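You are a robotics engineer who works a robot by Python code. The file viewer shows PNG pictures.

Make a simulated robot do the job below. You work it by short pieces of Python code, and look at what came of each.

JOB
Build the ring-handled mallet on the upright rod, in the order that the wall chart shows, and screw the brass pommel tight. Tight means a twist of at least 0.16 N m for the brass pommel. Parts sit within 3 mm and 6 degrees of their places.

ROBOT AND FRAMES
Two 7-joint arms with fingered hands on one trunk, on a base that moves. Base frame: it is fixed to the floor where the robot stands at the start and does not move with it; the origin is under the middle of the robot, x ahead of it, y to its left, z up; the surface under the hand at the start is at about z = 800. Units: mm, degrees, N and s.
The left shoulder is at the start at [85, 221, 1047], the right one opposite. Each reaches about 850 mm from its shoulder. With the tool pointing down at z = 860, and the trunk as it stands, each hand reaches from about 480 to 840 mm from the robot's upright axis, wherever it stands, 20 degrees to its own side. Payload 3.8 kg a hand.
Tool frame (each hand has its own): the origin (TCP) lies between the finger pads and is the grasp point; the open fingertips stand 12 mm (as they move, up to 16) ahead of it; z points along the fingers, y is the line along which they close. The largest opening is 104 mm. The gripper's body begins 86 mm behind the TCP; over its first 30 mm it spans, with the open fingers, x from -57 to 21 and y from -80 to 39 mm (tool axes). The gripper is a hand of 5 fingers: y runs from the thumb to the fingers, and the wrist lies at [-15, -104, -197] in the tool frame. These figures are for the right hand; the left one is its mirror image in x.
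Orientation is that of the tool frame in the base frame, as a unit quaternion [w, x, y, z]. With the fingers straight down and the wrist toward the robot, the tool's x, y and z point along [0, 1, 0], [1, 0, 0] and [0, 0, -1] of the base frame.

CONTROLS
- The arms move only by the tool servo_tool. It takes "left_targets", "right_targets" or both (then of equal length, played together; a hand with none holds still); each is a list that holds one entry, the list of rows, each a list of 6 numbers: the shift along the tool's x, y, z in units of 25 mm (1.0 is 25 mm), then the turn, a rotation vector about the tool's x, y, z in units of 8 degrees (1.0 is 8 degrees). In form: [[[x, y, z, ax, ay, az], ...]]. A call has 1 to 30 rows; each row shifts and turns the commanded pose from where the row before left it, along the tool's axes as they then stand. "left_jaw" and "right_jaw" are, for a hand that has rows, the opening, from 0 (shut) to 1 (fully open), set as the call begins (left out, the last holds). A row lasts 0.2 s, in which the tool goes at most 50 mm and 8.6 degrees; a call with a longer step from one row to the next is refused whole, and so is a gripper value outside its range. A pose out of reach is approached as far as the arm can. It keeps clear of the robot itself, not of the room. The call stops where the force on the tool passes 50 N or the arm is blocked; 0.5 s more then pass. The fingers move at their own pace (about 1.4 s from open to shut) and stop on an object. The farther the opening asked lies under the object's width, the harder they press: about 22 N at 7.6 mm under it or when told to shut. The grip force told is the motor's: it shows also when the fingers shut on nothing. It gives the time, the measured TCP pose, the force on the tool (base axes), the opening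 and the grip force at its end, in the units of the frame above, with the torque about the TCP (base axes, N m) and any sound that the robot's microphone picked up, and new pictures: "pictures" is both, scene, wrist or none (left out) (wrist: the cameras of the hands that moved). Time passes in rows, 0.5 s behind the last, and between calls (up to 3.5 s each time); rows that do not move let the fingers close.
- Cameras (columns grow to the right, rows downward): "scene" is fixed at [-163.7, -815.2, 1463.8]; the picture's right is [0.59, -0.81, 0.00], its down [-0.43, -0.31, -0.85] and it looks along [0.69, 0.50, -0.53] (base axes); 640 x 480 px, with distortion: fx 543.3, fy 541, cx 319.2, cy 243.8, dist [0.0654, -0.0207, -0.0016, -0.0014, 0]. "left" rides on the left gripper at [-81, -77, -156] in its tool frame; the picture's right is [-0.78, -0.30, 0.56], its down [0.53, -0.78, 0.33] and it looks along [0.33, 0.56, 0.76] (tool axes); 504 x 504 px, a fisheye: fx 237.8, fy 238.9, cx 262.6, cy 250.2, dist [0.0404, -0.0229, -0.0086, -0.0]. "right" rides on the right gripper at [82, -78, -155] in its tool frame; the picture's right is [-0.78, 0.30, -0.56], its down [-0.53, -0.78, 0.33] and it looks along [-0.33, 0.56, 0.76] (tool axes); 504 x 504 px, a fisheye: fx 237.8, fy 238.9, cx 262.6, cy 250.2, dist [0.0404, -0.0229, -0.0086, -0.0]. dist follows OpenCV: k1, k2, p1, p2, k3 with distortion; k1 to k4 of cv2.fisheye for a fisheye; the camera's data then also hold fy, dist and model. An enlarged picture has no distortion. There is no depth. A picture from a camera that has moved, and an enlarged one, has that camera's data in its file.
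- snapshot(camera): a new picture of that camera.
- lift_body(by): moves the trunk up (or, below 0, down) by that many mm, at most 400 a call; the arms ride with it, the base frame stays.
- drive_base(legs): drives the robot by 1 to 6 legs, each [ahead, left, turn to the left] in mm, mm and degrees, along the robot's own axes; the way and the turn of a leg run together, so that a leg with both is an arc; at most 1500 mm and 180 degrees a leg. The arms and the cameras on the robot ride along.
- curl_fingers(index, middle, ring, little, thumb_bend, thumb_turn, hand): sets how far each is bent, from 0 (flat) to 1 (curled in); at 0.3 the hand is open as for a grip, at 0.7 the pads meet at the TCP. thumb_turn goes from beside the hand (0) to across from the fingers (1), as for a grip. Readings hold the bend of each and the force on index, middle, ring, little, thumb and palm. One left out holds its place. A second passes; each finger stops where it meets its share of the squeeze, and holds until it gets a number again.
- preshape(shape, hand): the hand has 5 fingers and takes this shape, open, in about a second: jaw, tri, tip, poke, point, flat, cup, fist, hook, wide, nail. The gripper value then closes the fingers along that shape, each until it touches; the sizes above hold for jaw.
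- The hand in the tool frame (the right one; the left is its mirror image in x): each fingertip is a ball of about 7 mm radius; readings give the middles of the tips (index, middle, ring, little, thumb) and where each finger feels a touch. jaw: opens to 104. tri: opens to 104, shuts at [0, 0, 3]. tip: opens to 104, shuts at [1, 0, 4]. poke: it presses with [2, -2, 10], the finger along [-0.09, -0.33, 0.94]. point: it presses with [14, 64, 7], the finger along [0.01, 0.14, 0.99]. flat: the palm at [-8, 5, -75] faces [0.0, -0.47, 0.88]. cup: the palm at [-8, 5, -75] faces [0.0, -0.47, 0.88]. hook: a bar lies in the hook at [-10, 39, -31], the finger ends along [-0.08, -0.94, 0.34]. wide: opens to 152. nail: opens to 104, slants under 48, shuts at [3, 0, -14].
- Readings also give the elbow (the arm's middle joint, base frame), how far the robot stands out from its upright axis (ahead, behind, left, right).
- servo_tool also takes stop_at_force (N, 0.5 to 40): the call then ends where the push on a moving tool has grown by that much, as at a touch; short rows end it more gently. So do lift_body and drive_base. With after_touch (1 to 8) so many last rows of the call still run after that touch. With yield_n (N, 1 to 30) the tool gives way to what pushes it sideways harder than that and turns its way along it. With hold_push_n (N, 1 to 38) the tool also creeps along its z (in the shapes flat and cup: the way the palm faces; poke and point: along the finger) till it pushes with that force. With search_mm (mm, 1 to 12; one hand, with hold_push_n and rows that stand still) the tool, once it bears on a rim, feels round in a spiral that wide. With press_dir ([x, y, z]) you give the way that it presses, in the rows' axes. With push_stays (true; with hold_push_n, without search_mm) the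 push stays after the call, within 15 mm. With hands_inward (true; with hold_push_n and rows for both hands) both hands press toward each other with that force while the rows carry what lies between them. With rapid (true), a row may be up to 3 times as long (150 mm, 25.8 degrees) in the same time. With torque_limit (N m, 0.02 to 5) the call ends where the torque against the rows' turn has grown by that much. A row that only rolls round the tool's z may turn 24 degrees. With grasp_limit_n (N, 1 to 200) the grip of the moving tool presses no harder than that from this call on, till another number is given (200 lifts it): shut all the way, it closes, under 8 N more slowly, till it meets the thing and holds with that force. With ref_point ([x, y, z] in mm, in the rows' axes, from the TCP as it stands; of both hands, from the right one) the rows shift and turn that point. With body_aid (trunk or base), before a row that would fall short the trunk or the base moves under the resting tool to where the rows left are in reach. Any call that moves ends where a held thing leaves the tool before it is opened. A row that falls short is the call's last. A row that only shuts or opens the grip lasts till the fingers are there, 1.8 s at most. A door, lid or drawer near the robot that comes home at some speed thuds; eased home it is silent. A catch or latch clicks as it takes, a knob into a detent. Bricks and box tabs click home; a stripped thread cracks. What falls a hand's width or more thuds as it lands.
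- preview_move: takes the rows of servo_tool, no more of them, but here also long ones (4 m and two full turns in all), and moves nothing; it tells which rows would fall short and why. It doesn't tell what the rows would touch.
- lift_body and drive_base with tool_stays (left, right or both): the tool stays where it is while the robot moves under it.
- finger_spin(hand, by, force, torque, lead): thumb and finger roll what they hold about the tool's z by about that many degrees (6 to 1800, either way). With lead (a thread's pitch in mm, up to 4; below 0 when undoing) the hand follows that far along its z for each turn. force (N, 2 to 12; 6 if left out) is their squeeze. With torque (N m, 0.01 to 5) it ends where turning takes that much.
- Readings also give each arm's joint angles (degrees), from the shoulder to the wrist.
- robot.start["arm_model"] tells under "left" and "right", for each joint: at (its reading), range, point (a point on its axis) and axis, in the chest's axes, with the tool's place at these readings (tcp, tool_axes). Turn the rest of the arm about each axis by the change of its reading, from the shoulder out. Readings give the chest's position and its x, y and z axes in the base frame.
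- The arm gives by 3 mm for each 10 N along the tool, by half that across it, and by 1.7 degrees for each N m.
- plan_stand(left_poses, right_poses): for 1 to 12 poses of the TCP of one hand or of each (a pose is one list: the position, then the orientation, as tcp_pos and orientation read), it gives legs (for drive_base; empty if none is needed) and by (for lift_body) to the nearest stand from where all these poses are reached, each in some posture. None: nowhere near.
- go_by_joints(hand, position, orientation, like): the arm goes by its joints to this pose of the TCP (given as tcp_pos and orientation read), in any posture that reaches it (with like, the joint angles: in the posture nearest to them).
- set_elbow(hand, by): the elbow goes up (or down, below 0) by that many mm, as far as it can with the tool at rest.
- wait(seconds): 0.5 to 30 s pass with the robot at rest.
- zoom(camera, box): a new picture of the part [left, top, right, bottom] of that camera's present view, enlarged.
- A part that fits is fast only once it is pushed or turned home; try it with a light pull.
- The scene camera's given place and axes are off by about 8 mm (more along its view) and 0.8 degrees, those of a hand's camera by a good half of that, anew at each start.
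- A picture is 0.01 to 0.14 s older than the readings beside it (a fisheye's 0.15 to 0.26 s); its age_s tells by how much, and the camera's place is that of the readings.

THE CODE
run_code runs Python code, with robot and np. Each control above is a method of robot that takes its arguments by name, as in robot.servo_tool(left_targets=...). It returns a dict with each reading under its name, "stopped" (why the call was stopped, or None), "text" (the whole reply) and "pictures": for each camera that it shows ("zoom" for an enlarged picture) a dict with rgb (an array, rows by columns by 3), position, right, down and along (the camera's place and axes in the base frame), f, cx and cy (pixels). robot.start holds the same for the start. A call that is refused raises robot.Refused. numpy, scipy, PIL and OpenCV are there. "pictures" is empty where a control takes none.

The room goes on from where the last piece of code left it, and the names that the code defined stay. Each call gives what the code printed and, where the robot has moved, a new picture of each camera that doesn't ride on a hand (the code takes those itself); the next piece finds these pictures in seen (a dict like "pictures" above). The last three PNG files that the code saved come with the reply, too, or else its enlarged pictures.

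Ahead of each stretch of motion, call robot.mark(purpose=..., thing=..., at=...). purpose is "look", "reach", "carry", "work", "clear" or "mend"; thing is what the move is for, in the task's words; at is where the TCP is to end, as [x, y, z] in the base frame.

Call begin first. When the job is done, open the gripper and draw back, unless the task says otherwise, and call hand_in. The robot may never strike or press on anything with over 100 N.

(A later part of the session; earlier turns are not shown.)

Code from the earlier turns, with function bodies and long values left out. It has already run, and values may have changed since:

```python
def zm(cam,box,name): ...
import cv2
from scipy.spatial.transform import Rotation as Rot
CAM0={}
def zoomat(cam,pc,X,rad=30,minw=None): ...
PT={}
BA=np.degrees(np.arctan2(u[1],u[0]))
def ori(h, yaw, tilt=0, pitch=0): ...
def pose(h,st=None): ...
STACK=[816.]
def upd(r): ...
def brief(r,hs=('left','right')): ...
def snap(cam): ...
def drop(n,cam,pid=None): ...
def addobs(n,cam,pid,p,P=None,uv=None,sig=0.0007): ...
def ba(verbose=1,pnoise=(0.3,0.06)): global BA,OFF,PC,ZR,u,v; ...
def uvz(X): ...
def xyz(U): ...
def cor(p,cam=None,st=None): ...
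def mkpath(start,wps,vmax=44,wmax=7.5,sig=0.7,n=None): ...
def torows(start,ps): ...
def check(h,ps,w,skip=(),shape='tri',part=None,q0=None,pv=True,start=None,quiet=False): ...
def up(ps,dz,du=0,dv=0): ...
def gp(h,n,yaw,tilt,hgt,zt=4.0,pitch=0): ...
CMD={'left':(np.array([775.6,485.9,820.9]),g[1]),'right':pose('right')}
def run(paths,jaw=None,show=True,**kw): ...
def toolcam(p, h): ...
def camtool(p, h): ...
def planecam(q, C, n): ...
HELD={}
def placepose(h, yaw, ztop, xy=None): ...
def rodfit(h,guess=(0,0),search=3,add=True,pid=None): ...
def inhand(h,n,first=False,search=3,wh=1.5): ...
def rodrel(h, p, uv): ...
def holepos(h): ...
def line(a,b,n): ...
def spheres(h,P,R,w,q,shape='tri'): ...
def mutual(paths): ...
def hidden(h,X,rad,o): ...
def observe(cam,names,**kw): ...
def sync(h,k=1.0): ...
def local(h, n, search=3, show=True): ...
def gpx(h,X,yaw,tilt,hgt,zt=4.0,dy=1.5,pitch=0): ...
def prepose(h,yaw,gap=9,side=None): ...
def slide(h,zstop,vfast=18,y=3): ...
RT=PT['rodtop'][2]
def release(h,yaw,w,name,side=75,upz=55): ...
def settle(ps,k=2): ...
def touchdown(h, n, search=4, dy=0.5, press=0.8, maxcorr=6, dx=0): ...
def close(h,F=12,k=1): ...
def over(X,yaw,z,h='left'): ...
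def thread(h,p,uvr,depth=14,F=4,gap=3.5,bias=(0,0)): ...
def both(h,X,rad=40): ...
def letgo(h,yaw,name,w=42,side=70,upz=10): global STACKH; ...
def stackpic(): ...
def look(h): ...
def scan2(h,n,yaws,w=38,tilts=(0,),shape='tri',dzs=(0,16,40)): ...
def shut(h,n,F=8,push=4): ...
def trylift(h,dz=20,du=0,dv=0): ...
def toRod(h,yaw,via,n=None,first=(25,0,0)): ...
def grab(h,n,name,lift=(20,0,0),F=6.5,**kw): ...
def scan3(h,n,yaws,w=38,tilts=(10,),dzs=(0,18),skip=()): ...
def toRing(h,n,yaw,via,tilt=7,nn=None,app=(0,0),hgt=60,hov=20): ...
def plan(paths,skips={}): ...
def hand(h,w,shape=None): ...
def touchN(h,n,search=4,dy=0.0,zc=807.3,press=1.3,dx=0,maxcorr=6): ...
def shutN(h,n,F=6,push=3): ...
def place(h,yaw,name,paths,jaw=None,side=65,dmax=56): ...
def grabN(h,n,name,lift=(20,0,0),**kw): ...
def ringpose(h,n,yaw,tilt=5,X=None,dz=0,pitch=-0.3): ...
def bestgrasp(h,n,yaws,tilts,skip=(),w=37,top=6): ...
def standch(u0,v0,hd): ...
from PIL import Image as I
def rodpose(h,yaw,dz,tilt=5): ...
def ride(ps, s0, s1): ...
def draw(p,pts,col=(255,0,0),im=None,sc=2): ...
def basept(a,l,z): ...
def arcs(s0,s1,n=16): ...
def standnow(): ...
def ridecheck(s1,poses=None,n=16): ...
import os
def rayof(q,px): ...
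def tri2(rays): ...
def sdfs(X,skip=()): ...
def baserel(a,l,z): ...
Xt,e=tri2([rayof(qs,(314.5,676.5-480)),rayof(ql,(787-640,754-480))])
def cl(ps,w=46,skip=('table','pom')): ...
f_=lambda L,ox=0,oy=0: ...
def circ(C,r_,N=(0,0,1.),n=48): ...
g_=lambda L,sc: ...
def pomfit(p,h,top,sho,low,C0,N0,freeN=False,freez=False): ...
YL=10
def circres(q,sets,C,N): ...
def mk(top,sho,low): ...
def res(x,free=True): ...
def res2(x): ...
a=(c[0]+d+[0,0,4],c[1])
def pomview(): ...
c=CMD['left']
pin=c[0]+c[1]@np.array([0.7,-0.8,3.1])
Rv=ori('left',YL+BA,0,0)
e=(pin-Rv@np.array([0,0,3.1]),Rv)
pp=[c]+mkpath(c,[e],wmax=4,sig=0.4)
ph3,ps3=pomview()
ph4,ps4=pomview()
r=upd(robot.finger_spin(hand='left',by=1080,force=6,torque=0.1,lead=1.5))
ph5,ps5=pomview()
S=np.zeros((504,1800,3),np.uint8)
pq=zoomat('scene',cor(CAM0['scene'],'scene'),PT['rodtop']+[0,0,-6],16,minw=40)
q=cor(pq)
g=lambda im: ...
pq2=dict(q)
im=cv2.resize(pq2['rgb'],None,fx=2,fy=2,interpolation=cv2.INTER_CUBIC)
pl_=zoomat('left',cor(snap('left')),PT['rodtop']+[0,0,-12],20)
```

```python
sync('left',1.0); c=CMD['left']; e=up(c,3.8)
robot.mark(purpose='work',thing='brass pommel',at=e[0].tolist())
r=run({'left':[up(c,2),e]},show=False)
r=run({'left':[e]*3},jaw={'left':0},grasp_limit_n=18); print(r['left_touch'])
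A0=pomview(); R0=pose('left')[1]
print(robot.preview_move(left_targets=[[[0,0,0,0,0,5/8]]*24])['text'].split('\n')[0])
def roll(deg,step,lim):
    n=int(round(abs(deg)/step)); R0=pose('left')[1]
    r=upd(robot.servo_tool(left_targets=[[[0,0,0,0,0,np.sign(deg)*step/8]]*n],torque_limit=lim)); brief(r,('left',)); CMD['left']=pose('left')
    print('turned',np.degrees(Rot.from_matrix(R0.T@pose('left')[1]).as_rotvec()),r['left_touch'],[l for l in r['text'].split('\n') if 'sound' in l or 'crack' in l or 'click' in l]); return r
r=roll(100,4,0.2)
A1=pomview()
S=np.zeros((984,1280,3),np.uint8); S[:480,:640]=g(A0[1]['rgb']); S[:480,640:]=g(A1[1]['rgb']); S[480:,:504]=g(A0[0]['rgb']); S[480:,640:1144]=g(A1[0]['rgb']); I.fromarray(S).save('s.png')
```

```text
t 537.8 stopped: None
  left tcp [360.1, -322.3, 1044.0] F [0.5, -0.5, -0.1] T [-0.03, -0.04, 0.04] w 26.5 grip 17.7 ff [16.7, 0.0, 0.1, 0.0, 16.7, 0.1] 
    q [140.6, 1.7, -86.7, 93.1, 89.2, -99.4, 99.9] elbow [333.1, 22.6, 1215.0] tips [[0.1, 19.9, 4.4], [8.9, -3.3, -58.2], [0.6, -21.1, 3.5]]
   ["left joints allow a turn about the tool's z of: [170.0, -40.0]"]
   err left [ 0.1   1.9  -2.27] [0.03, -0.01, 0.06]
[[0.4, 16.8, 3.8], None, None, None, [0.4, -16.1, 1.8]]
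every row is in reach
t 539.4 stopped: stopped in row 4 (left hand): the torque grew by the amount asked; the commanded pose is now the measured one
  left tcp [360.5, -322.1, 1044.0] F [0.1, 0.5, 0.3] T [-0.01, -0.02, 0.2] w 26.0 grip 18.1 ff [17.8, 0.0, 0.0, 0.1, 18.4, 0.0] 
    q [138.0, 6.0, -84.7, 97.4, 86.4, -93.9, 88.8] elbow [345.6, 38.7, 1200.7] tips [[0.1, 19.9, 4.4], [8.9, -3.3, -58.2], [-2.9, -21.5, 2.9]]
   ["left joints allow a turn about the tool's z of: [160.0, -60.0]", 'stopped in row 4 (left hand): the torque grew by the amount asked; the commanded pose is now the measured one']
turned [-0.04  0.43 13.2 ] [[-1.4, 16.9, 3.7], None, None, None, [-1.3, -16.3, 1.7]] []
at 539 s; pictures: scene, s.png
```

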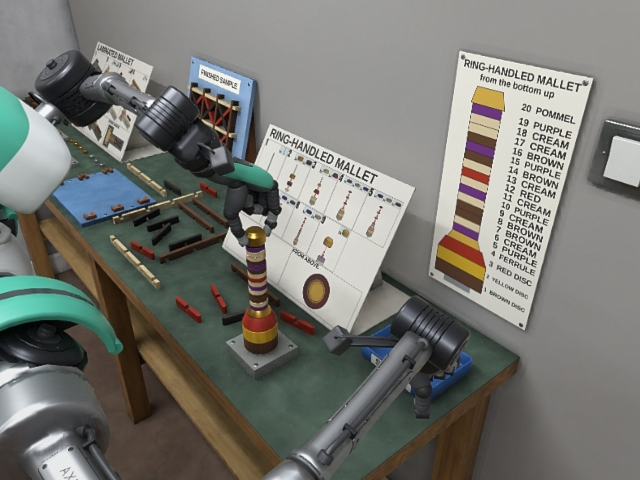

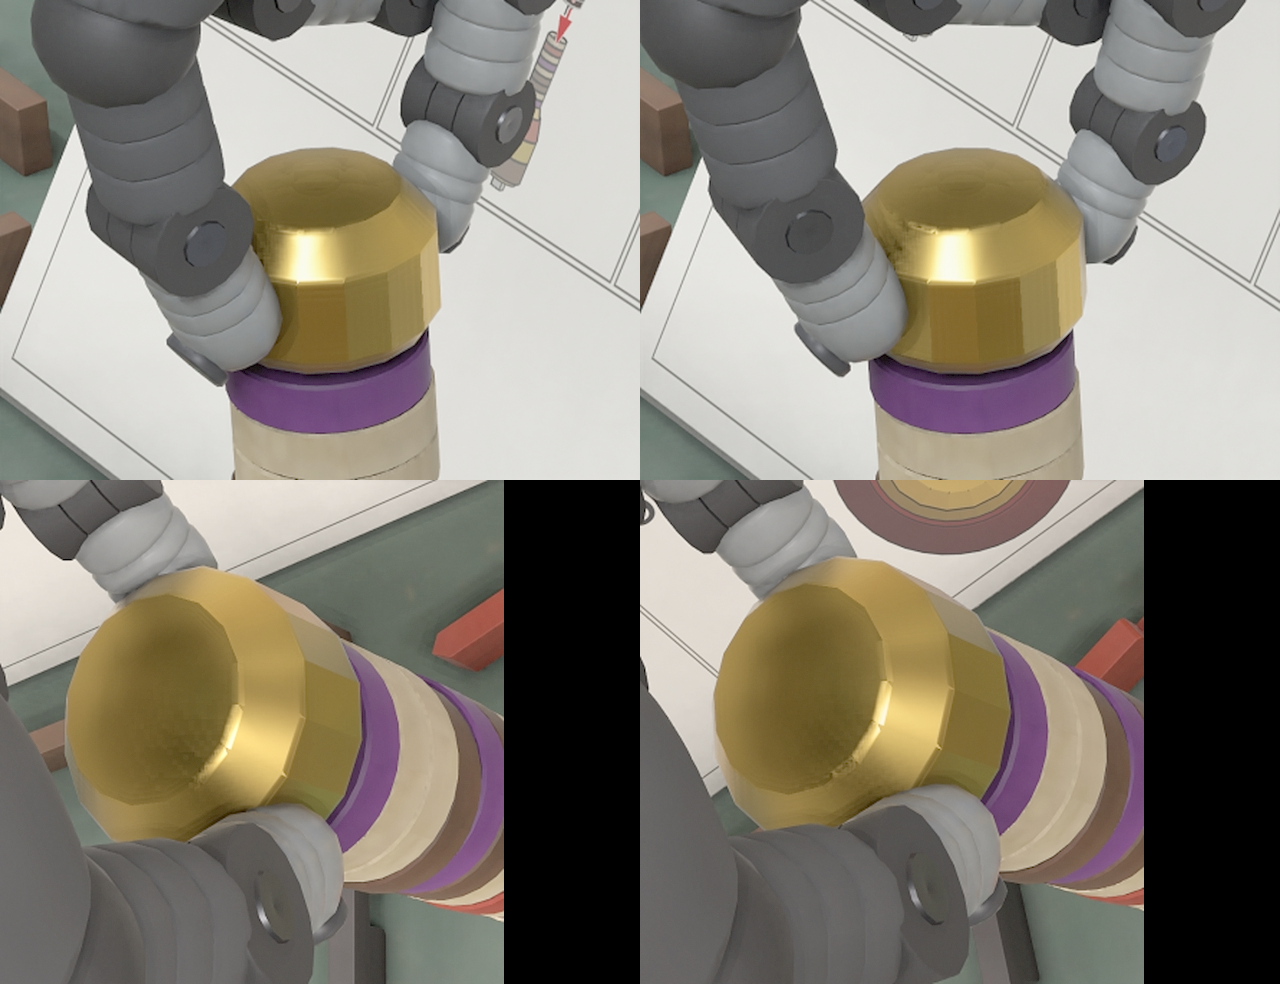

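```python
s_=robot.snapshot(camera='left'); print([k for k in s_ if 'torque' in k], s_['text'][:200])
T=[]
for i in range(4):
    r=upd(robot.wait(seconds=0.5)); T.append(r['left_wrist_torque'])
print(T,np.mean(T,0),r['left_mean force'])
pq=zoomat('scene',cor(CAM0['scene'],'scene'),PT['rodtop']+[0,0,-6],16,minw=40)
pl_=zoomat('left',cor(snap('left')),PT['rodtop']+[0,0,-6],24)
S=np.zeros((1008,2290,3),np.uint8); S[:960,:1280]=cv2.resize(g(pq['rgb']),None,fx=2,fy=2,interpolation=cv2.INTER_CUBIC); S[:,1282:]=cv2.resize(g(pl_['rgb']),None,fx=2,fy=2,interpolation=cv2.INTER_CUBIC)
I.fromarray(S[:960,:1280]).save('s.png'); I.fromarray(S[:,1282:]).save('s2.png')
```

```text
[] taken
[[0.0, -0.06, 0.22], [-0.02, -0.04, 0.15], [0.0, -0.04, 0.17], [-0.03, -0.03, 0.01]] [-0.01 -0.04  0.14] [-0.38, -0.73, 1.01]
at 542 s; pictures: scene, s.png, s2.png
```

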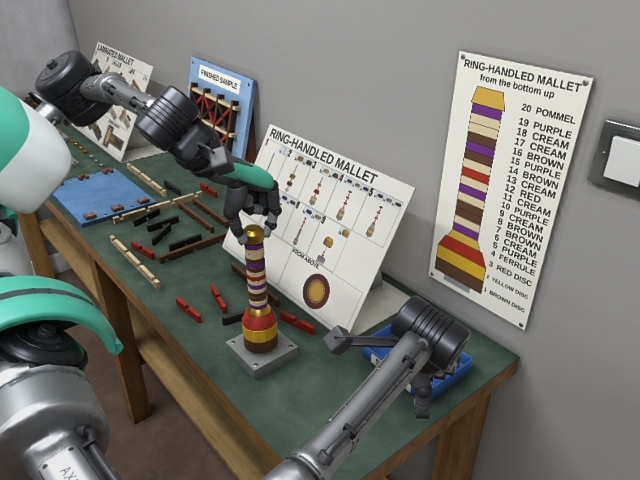

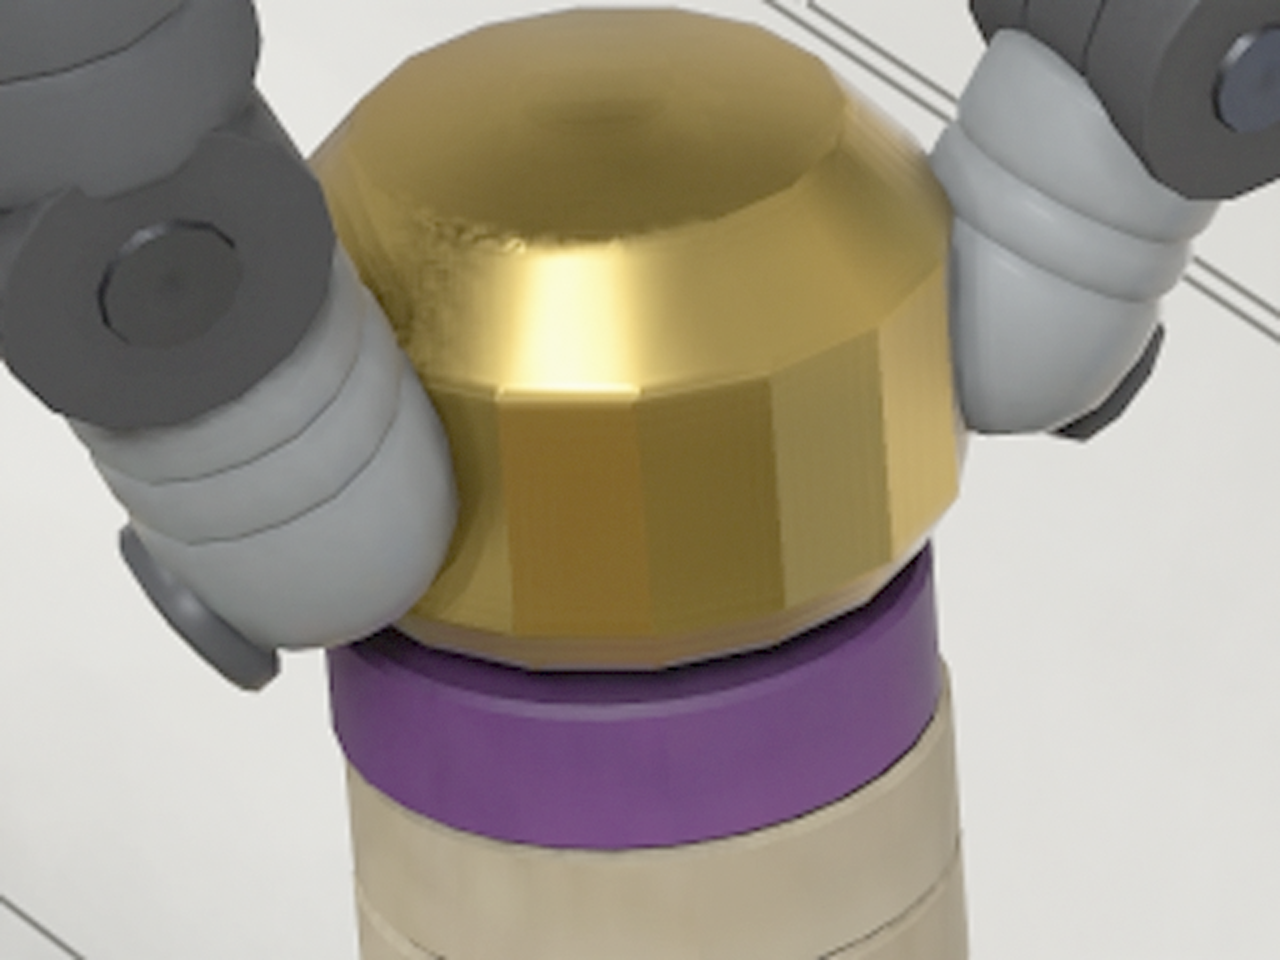

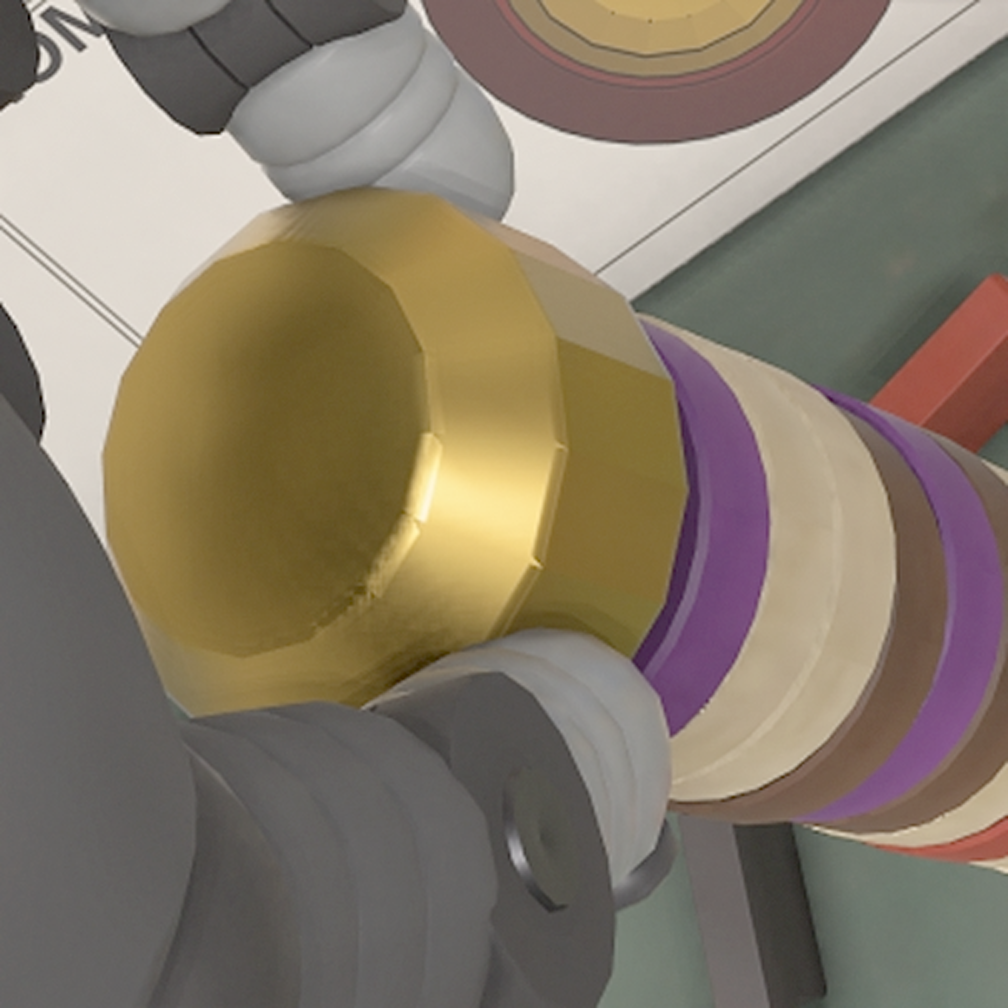

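```python
print(r['text'])
a2=zm('scene',[150,222,330,357],'a'); os.remove('a.png')
foot=zoomat('scene',cor(CAM0['scene'],'scene'),np.r_[Xt[:2],865],40,minw=100)
fr=zoomat('right',cor(snap('right')),np.r_[Xt[:2],835],60)
S=np.zeros((984,1280,3),np.uint8); S[:480,:640]=a['rgb']; S[:480,640:]=a2['rgb']; S[480:960,:640]=g(foot['rgb']); S[480:,640:1144]=g(fr['rgb']); I.fromarray(S).save('s.png')
```

```text
time: 541.5
left_tcp_pos: [359.8, -323.3, 1044.2]
left_orientation: [-0.002, 0.807, 0.59, 0.001]
left_contact_force: [0.2, -1.3, -0.3]
left_mean force: [-0.38, -0.73, 1.01]
left_wrist_torque: [-0.03, -0.03, 0.01]
left_gripper_width: 24.8
left_gripper_force: 18.0
left_shape: tip
left_bend: [0.61, 1.0, 1.0, 1.0, 0.62, 1.0]
left_finger forces: [16.1, 0.1, 0.0, 0.1, 15.7, 0.1]
left_fingertips: [[-1.3, 19.2, 4.2], [8.9, -3.3, -58.2], [24.4, -5.1, -66.8], [37.3, -5.0, -69.7], [2.7, -20.7, 2.1]]
left_touch: [[0.2, 15.6, 4.3], -, -, -, [3.0, -15.4, 1.4]]
left_joint angles: [138.0, 6.0, -84.7, 97.4, 86.4, -93.8, 88.6]
left_elbow: [345.6, 38.7, 1200.7]
right_tcp_pos: [347.1, -625.4, 900.4]
right_orientation: [0.06, 0.518, 0.852, -0.037]
right_contact_force: [-0.1, -0.1, -1.4]
right_mean force: [0.03, 0.19, -0.14]
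right_wrist_torque: [-0.02, 0.01, 0.0]
right_gripper_width: 40.2
right_gripper_force: 0.0
right_shape: nail
right_bend: [0.64, 0.93, 0.95, 0.96, 0.42, 1.0]
right_finger forces: [0.1, 0.0, 0.1, 0.1, 0.1, 0.0]
right_fingertips: [[1.3, 26.5, -12.8], [-7.8, -4.0, -47.1], [-24.9, -7.0, -55.8], [-36.2, -8.3, -61.5], [0.9, -28.7, -16.0]]
right_joint angles: [70.8, 96.4, -49.2, 106.0, 109.4, -59.9, -36.9]
right_elbow: [-73.6, -610.0, 1065.8]
trunk travel left (down, up): [-135.0, 321.0]
robot x, y, heading: [-28.4, -91.5, -14.7]
stands out: [551.0, 354.0, 346.0, 573.0]
chest position: [15.3, -103.8, 1054.7]
chest axes: [[0.9323, -0.2451, -0.2659], [0.2543, 0.9671, 0.0003], [0.2571, -0.0679, 0.964]]
Traceback (most recent call last):
  File "code172", line 5, in <module>
    S=np.zeros((984,1280,3),np.uint8); S[:480,:640]=a['rgb']; S[:480,640:]=a2['rgb']; S[480:960,:640]=g(foot['rgb']); S[480:,640:1144]=g(fr['rgb']); I.fromarray(S).save('s.png')
                                                    ~^^^^^^^
TypeError: tuple indices must be integers or slices, not str
at 542 s; pictures: 1162_zoom.png, 1163_zoom.png, 1165_zoom.png
```

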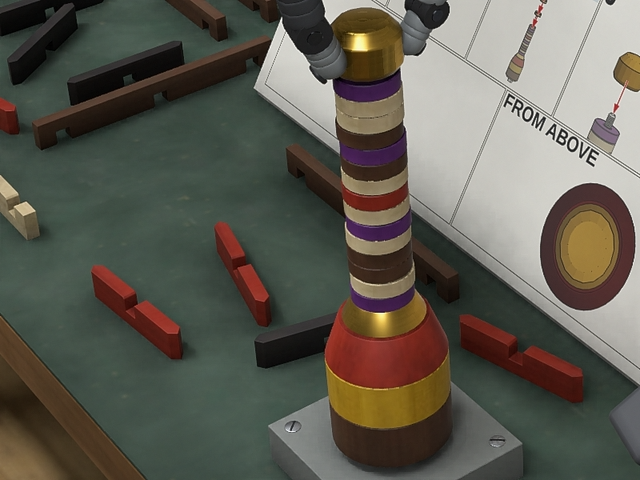

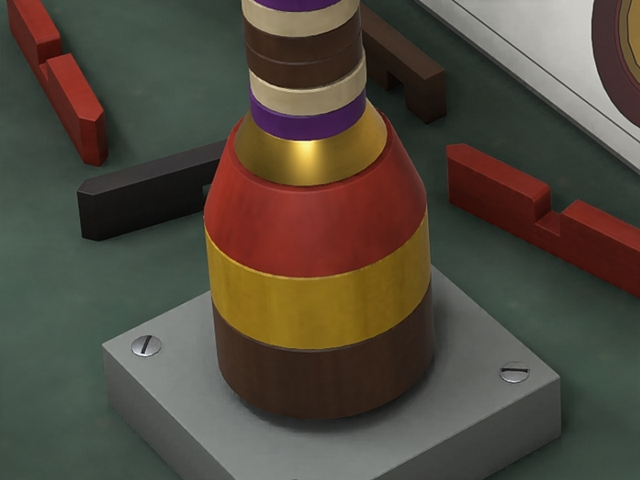

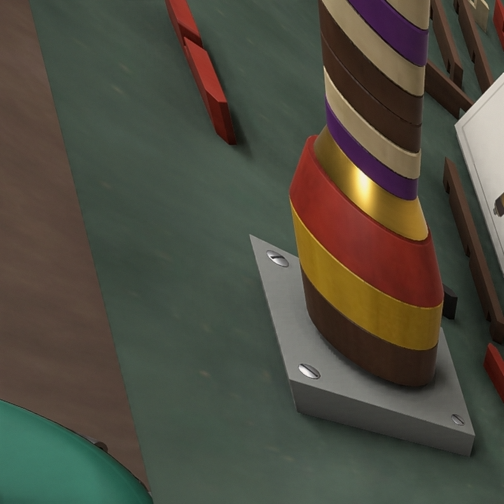

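```python
A2=pomview()
def side(ims,name,sc=1.0):
    H=max(i.shape[0] for i in ims); S=np.concatenate([np.pad(i,((0,H-i.shape[0]),(0,4),(0,0))) for i in ims],1); I.fromarray(S).resize((int(S.shape[1]*sc),int(S.shape[0]*sc)),I.BICUBIC).save(name)
side([g(A1[0]['rgb']),g(A2[0]['rgb'])],'s.png',1.8); side([g(A1[1]['rgb']),g(A2[1]['rgb'])],'s2.png',1.4)
print(A1[0]['cx'],A1[0]['cy'],A2[0]['cx'],A2[0]['cy'],A1[0]['position'],A2[0]['position'])
tt=zoomat('scene',cor(CAM0['scene'],'scene'),np.r_[Xt[:2],832],30,minw=60); tr=zoomat('right',cor(snap('right')),np.r_[Xt[:2],830],36,minw=40)
side([g(tt['rgb']),g(tr['rgb'])],'s3.png',1.5)
```

```text
192.4 -51.9 185.5 -51.9 [ 262.5 -378.1 1200.3] [ 262.5 -377.9 1200.4]
at 542 s; pictures: s.png, s2.png, s3.png
```

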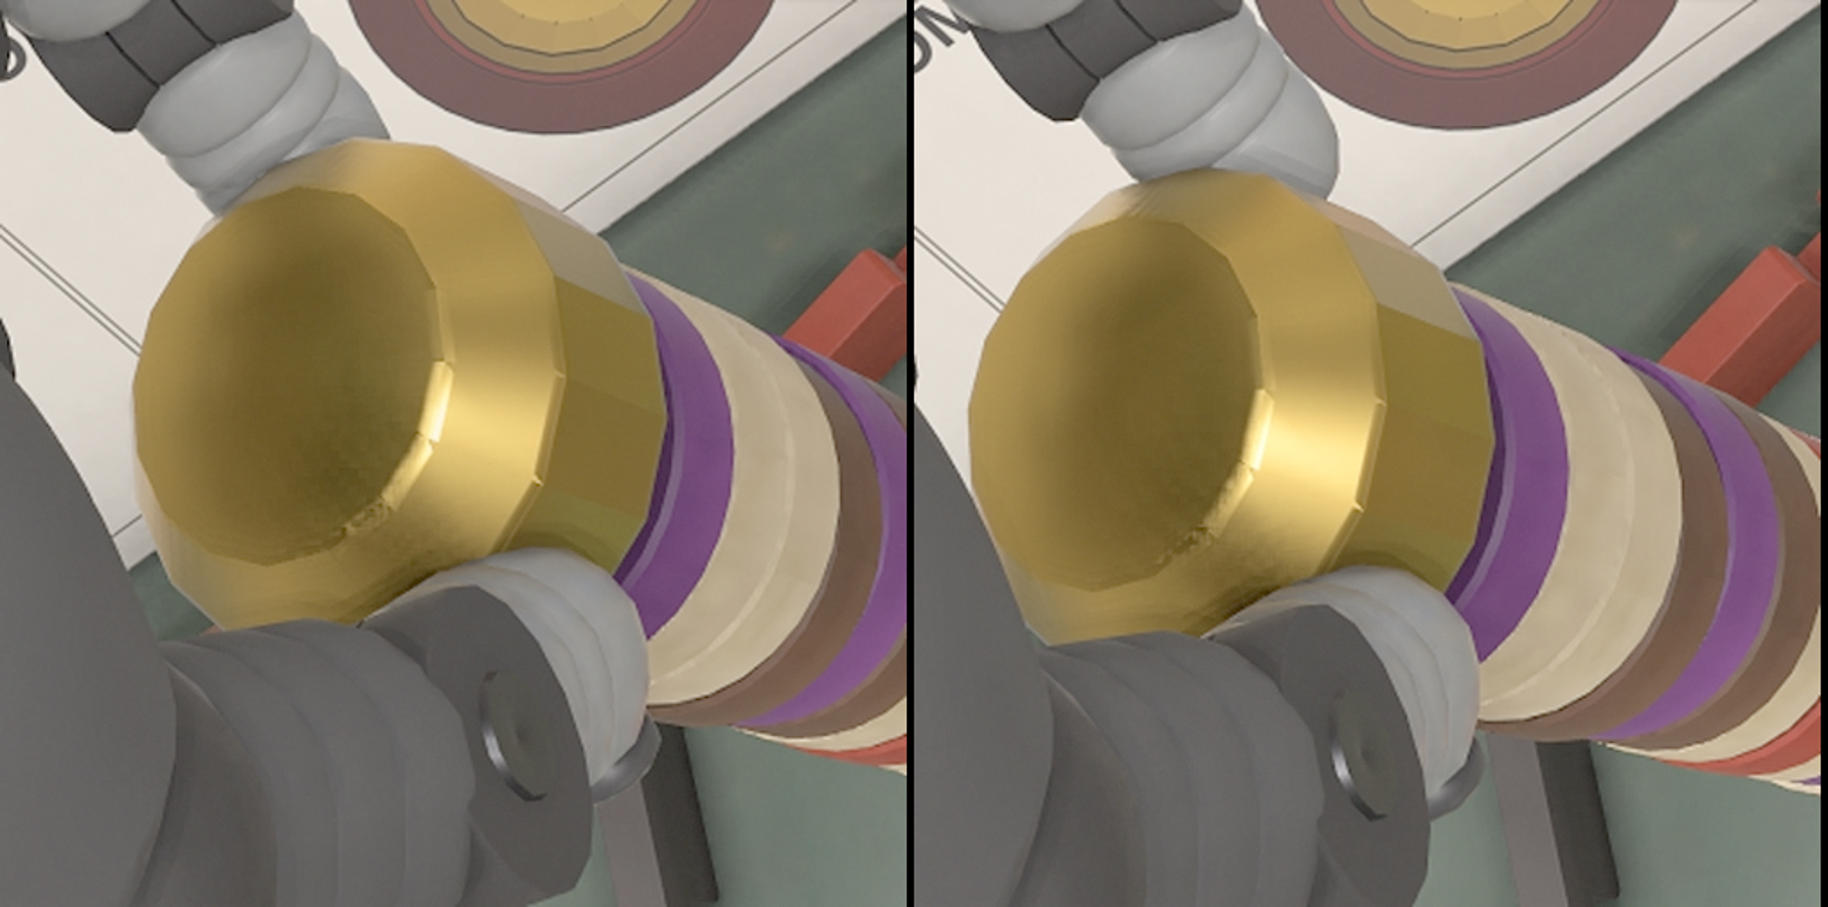

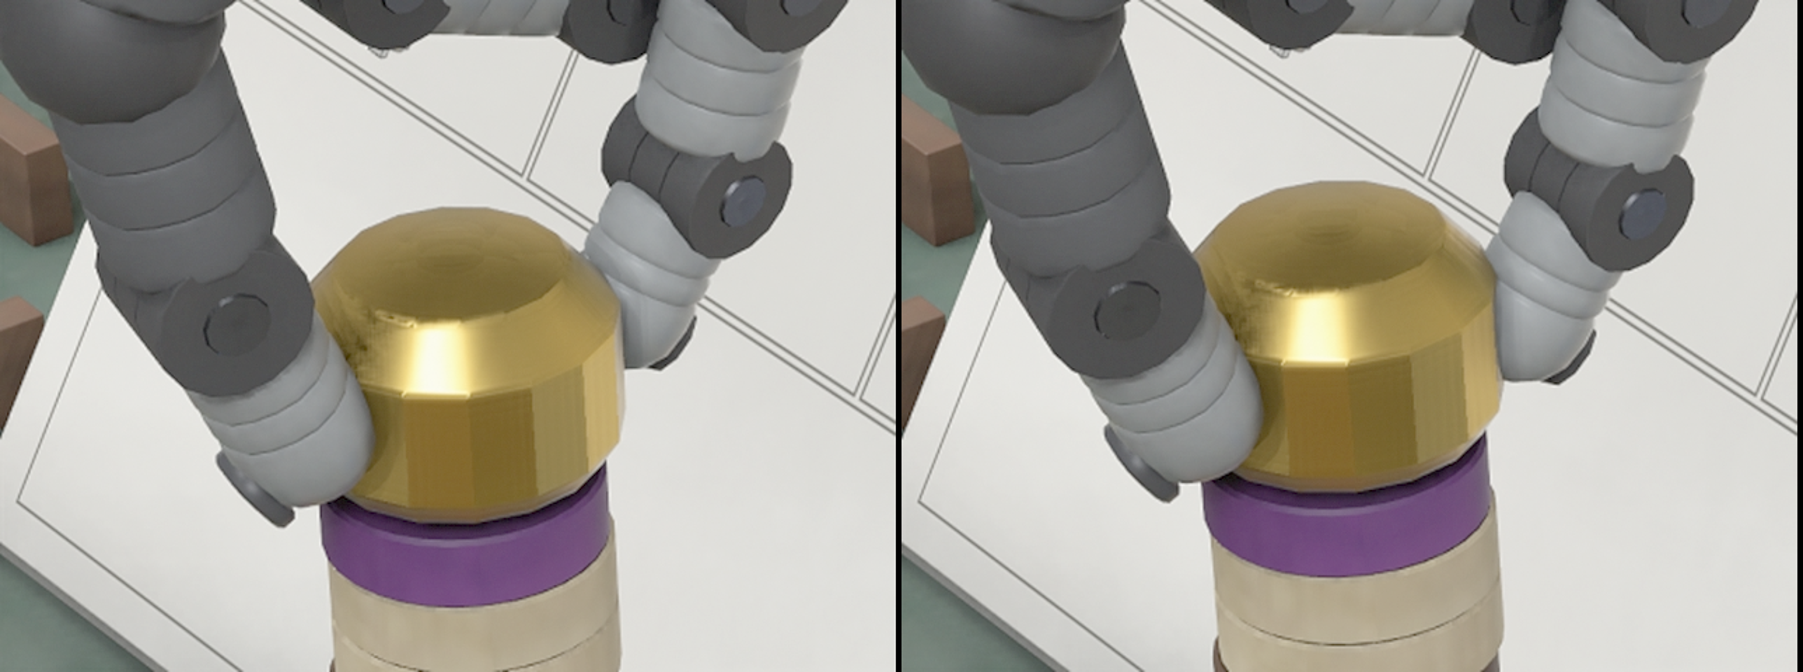

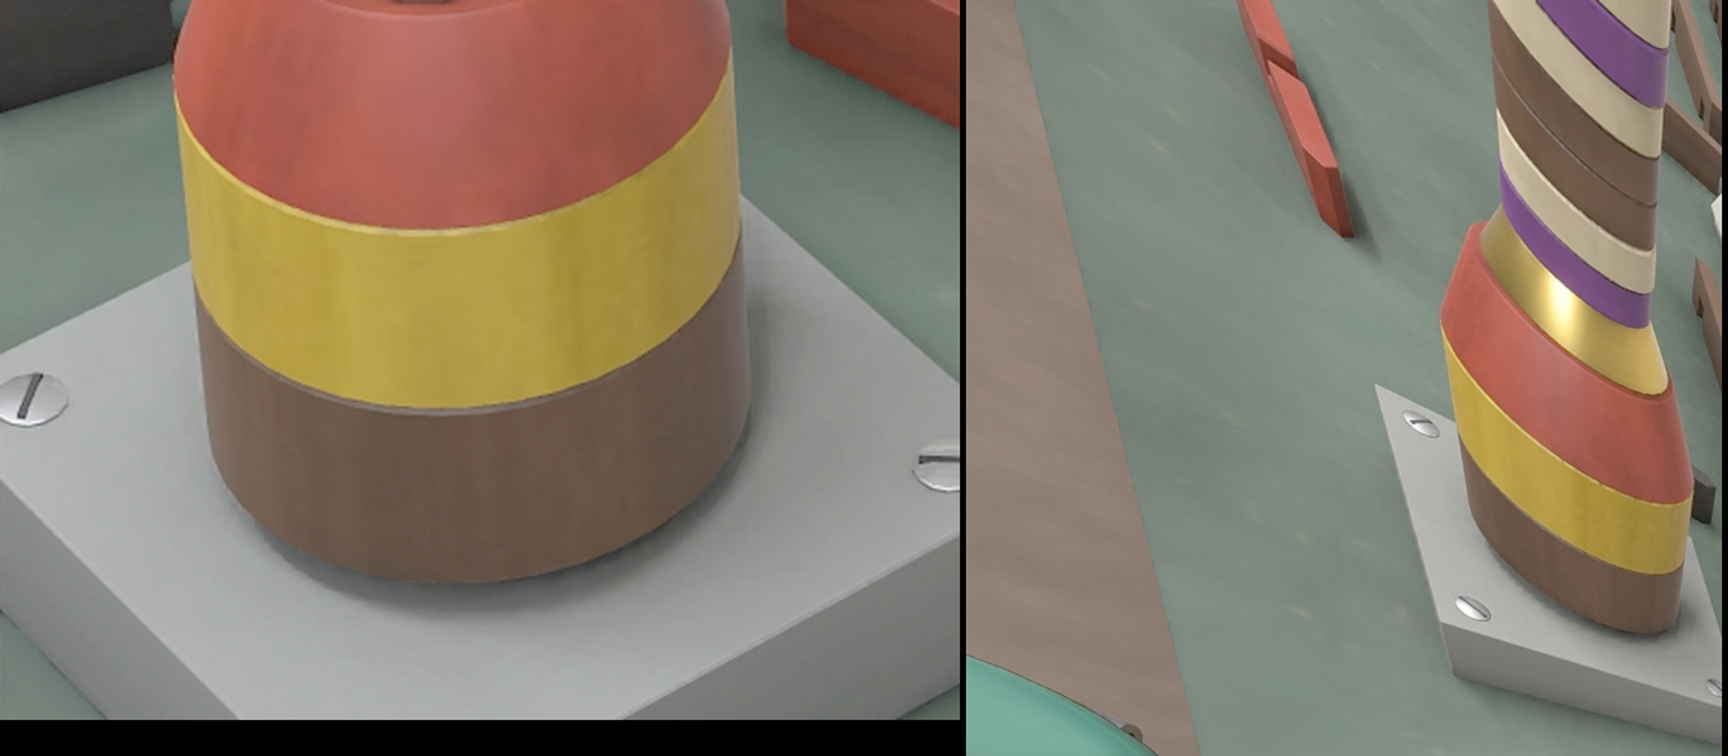

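```python
c=CMD['left']
robot.mark(purpose='clear',thing='brass pommel',at=c[0].tolist())
r=run({'left':[c]*5},jaw={'left':44}); print([l for l in r['text'].split('\n') if not l.startswith(('left','right','chest','trunk','robot','stands'))])
A3=pomview()
side([g(A1[1]['rgb']),g(A3[1]['rgb'])],'s2.png',1.4)
a3=zm('scene',[150,222,330,357],'a'); os.remove('a.png'); side([a3['rgb'],g(A3[0]['rgb'])],'s.png',1.4)
```

```text
t 543.6 stopped: None
  left tcp [359.9, -323.0, 1044.1] F [-0.5, 0.5, -0.2] T [-0.01, -0.02, 0.03] w 44.3 grip 0.0 ff [0.0, 0.0, 0.0, 0.0, 0.0, 0.1] 
    q [138.0, 6.1, -84.6, 97.5, 86.4, -93.7, 88.4] elbow [348.0, 37.6, 1205.7] tips [[-1.0, 28.7, 4.5], [8.8, -3.5, -47.4], [-0.3, -29.8, 2.9]]
   ["left joints allow a turn about the tool's z of: [160.0, -60.0]"]
   err left [-0.6 -0.9  0.1] [0.07, -0.09, -0.32]
['time: 543.6']
at 544 s; pictures: scene, s2.png, s.png
```

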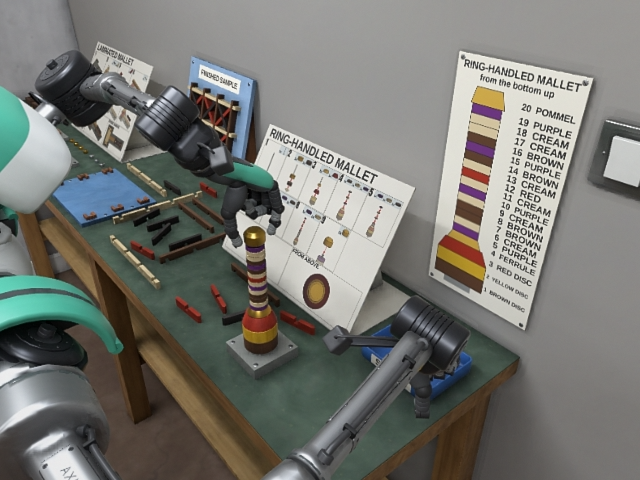

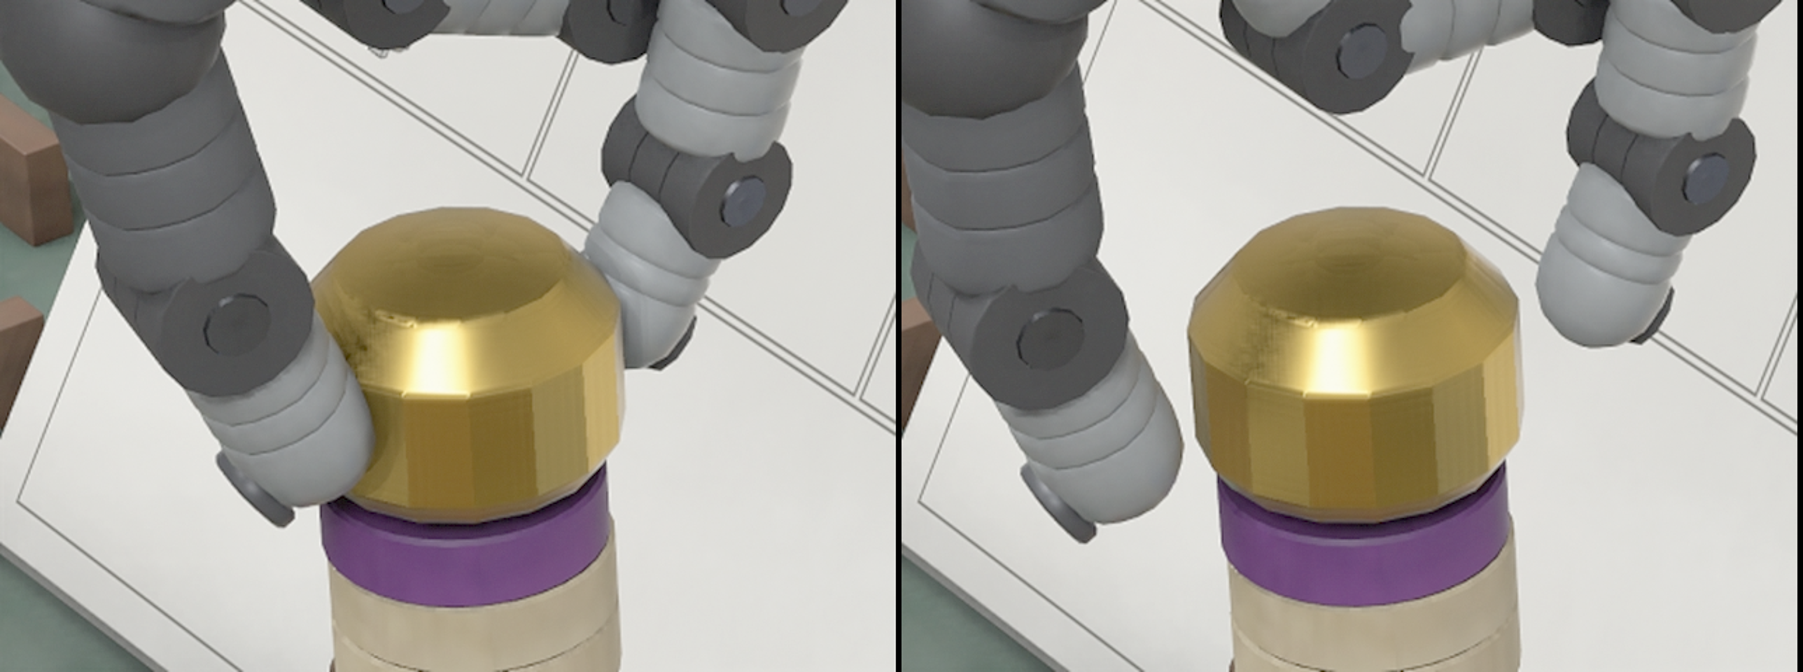

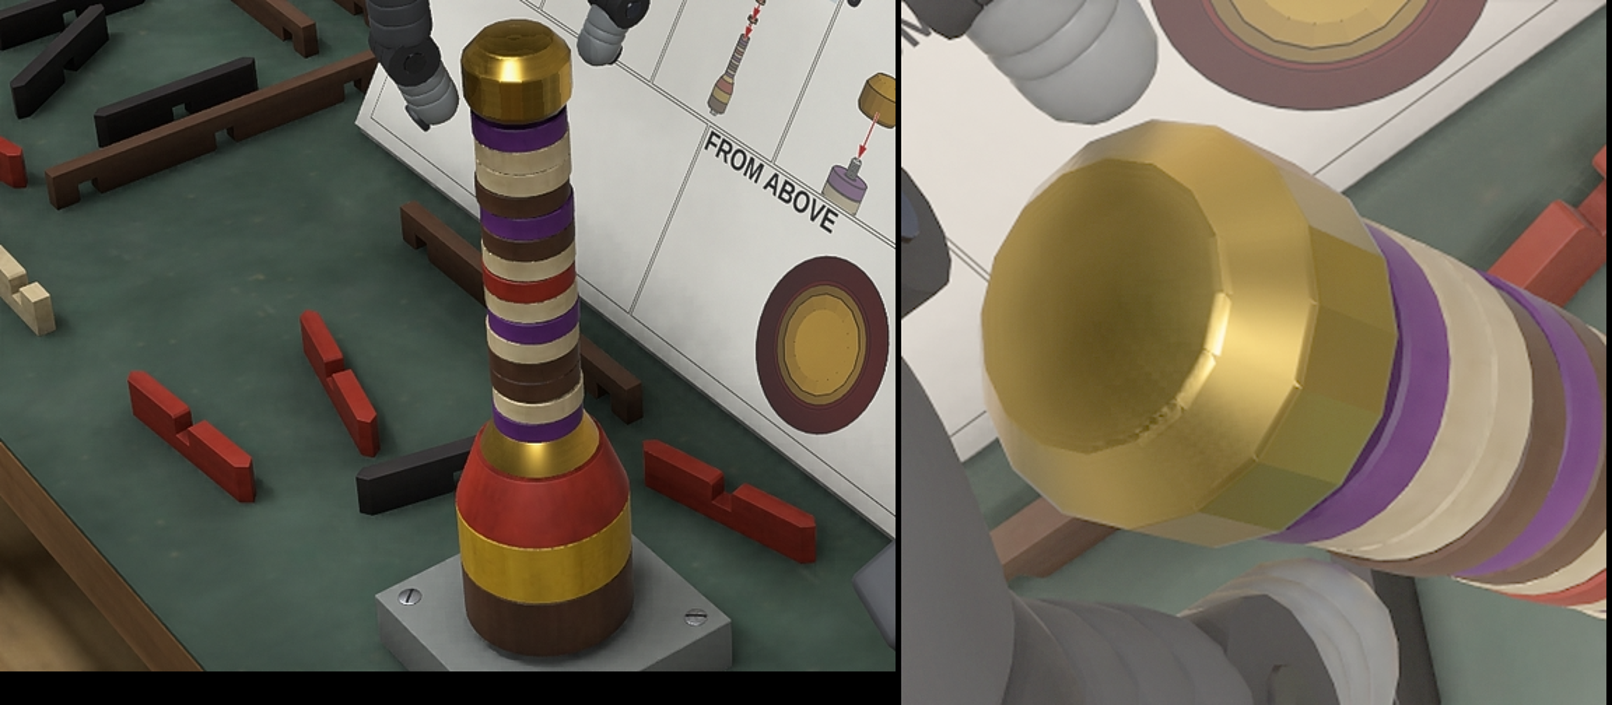

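```python
c=CMD['left']; e=up(c,2.5)
robot.mark(purpose='work',thing='brass pommel',at=e[0].tolist())
r=run({'left':[e]*4},jaw={'left':0},grasp_limit_n=18); print(r['left_touch'])
assert r['left_gripper_force']>14
r=roll(36,3,0.24); rT=r
B1=zoomat('scene',cor(CAM0['scene'],'scene'),PT['rodtop']+[0,0,2],25,minw=60)
robot.mark(purpose='clear',thing='brass pommel',at=CMD['left'][0].tolist())
r=run({'left':[CMD['left']]*2},jaw={'left':48})
for x_ in (rT,r): print([l for l in x_['text'].split('\n') if not l.startswith(('left','right','chest','trunk','robot','stands'))])
A4=pomview()
side([g(A3[1]['rgb']),g(B1['rgb']),g(A4[1]['rgb'])],'s2.png',1.0)
```

```text
t 544.9 stopped: None
  left tcp [361.4, -324.0, 1046.3] F [0.3, 0.6, 0.0] T [0.0, -0.06, 0.08] w 29.1 grip 18.2 ff [15.2, 0.0, 0.1, 0.0, 14.8, 0.1] 
    q [138.1, 6.1, -84.4, 97.3, 86.5, -93.9, 88.3] elbow [347.7, 41.2, 1208.1] tips [[0.3, 20.5, 4.5], [8.2, -4.4, -49.8], [-0.6, -22.6, 3.2]]
   ["left joints allow a turn about the tool's z of: [160.0, -60.0]"]
   err left [ 0.9 -1.9 -0.2] [-0.03, -0.16, -0.23]
[[-1.5, 15.1, 4.5], None, None, None, [1.4, -16.9, 2.7]]
t 549.2 stopped: stopped in row 12 (left hand): the torque grew by the amount asked; the commanded pose is now the measured one
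  left tcp [361.1, -324.4, 1046.1] F [-0.5, -1.2, 0.4] T [-0.06, -0.03, 0.29] w 26.7 grip 17.8 ff [17.0, 0.0, 0.1, 0.1, 18.0, 0.0] 
    q [129.1, 15.4, -78.9, 102.7, 86.6, -79.2, 54.3] elbow [374.7, 81.3, 1168.1] tips [[-3.7, 18.9, 4.2], [7.5, -1.7, -59.4], [-2.2, -20.4, 3.3]]
   ["left joints allow a turn about the tool's z of: [130.0, -90.0]", 'stopped in row 12 (left hand): the torque grew by the amount asked; the commanded pose is now the measured one']
turned [-0.16  0.37 34.71] [[-2.0, 14.8, 4.2], None, None, None, [-1.9, -17.5, 2.4]] []
t 551.1 stopped: None
  left tcp [361.1, -324.3, 1046.1] F [-0.6, -0.8, 0.6] T [-0.03, 0.01, -0.01] w 46.7 grip 0.1 ff [0.0, 0.1, 0.0, 0.0, 0.1, 0.1] 
    q [128.9, 15.4, -78.8, 102.5, 86.9, -79.0, 53.5] elbow [373.2, 83.4, 1170.8] tips [[-0.2, 31.6, 4.3], [9.3, -4.4, -47.4], [-0.2, -32.2, 3.8]]
   ["left joints allow a turn about the tool's z of: [130.0, -90.0]"]
   err left [0.  0.1 0. ] [-0.04, 0.11, -0.47]
['time: 549.2', 'stopped in row 12 (left hand): the torque grew by the amount asked; the commanded pose is now the measured one']
['time: 551.1']
at 551 s; pictures: scene, s2.png
```

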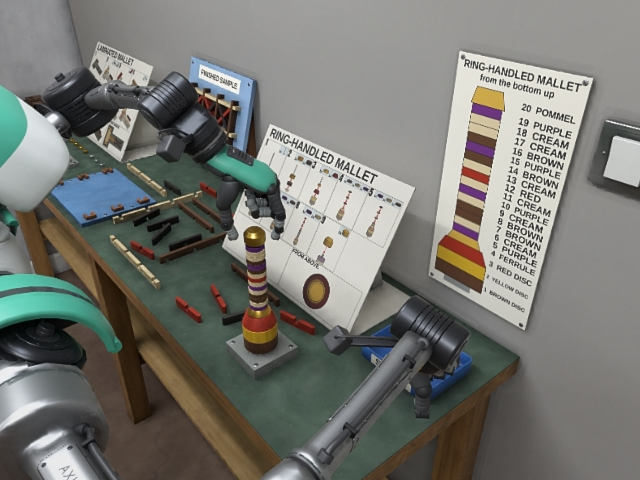

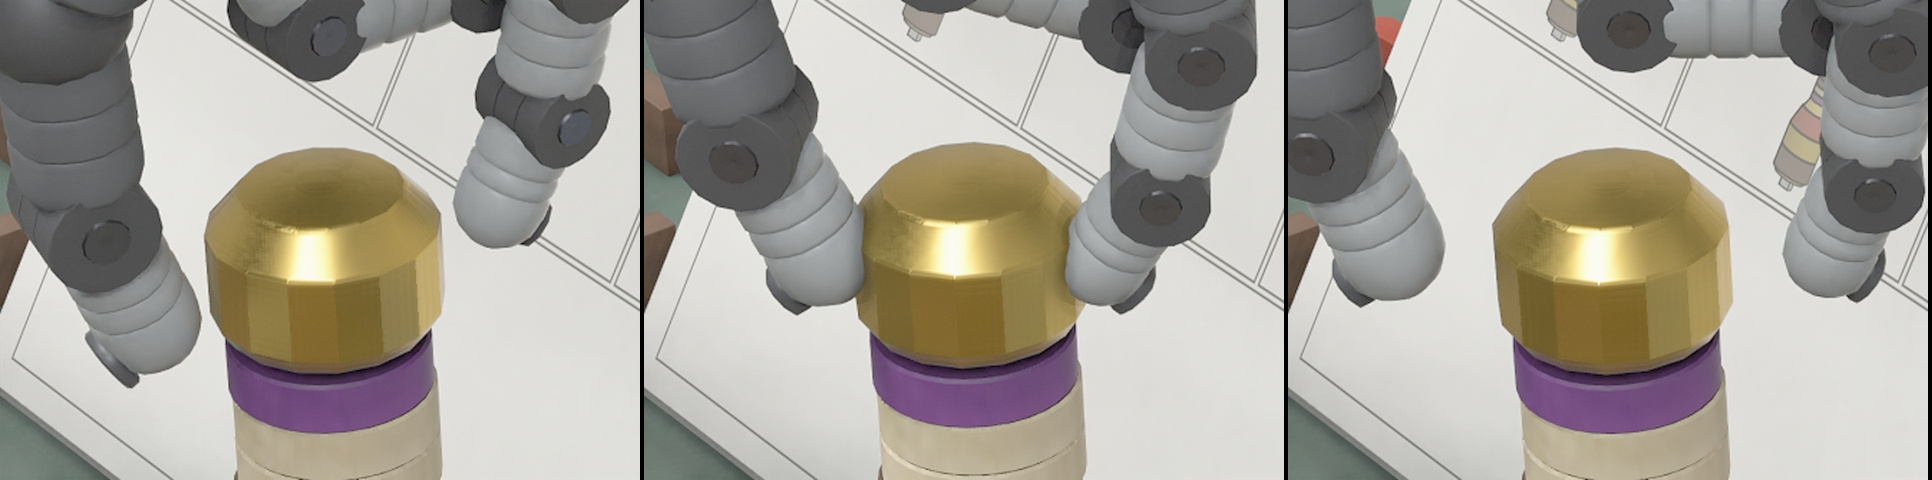

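```python
c=CMD['left']; HELD.pop('left',None)
end=(xyz([450,20,1075]),ori('left',-25+BA,0,0))
pL=mkpath(c,[(*up(c,40),14),(*up(c,52,5,50),30),end])
STACK[0]=RT+12
print([cl(ps,70,('table',)).split()[0] for ps in pL]); assert plan({'left':pL})
robot.mark(purpose='clear',thing='ring-handled mallet',at=end[0].tolist())
r=run({'left':pL},jaw={'left':90})
fa=zm('scene',[140,212,350,382],'a'); os.remove('a.png')
fl=zoomat('left',cor(snap('left')),np.r_[Xt[:2],1030],40)
pq=zoomat('scene',cor(CAM0['scene'],'scene'),PT['rodtop']+[0,0,-6],16,minw=40)
side([fa['rgb'],g(fl['rgb']),g(pq['rgb'])],'s.png',1.0)
fs=zm('scene',[215,218,305,358],'a'); os.remove('a.png'); print(fs['rgb'].shape); I.fromarray(fs['rgb']).resize((fs['rgb'].shape[1]*2,fs['rgb'].shape[0]*2),I.BICUBIC).save('s2.png')
```

```text
['stack:17', 'stack:17', 'stack:19', 'stack:27', 'stack:30', 'stack:39', 'stack:62', 'stack:94', 'stack:131', 'stack:168', 'easel:183', 'easel:182']
left 12 rows; clear [(2, 'stack', 0), (2, 'stack', 1), (7, 'stack', 2)] ik err 0.3 q [127.0, 56.0, -72.0, 120.0, 94.0, -87.0, 42.0] elbow [ 330.67  277.25 1125.44]
t 554.1 stopped: None
  left tcp [444.5, -91.7, 1075.8] F [-0.3, -0.2, 0.6] T [0.02, 0.02, 0.01] w 91.3 grip 0.1 ff [0.0, 0.1, 0.1, 0.1, 0.0, 0.0] 
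    q [125.6, 56.1, -70.2, 119.2, 94.2, -87.7, 41.5] elbow [331.5, 277.1, 1123.4] tips [[0.2, 51.7, 4.7], [9.3, -4.4, -47.4], [-0.1, -52.7, 3.4]]
   ["left joints allow a turn about the tool's z of: [130.0, -150.0]"]
   err left [1.03 0.73 0.8 ] [-0.26, 0.01, -0.5]
(480, 640, 3)
at 554 s; pictures: scene, s.png, s2.png
```

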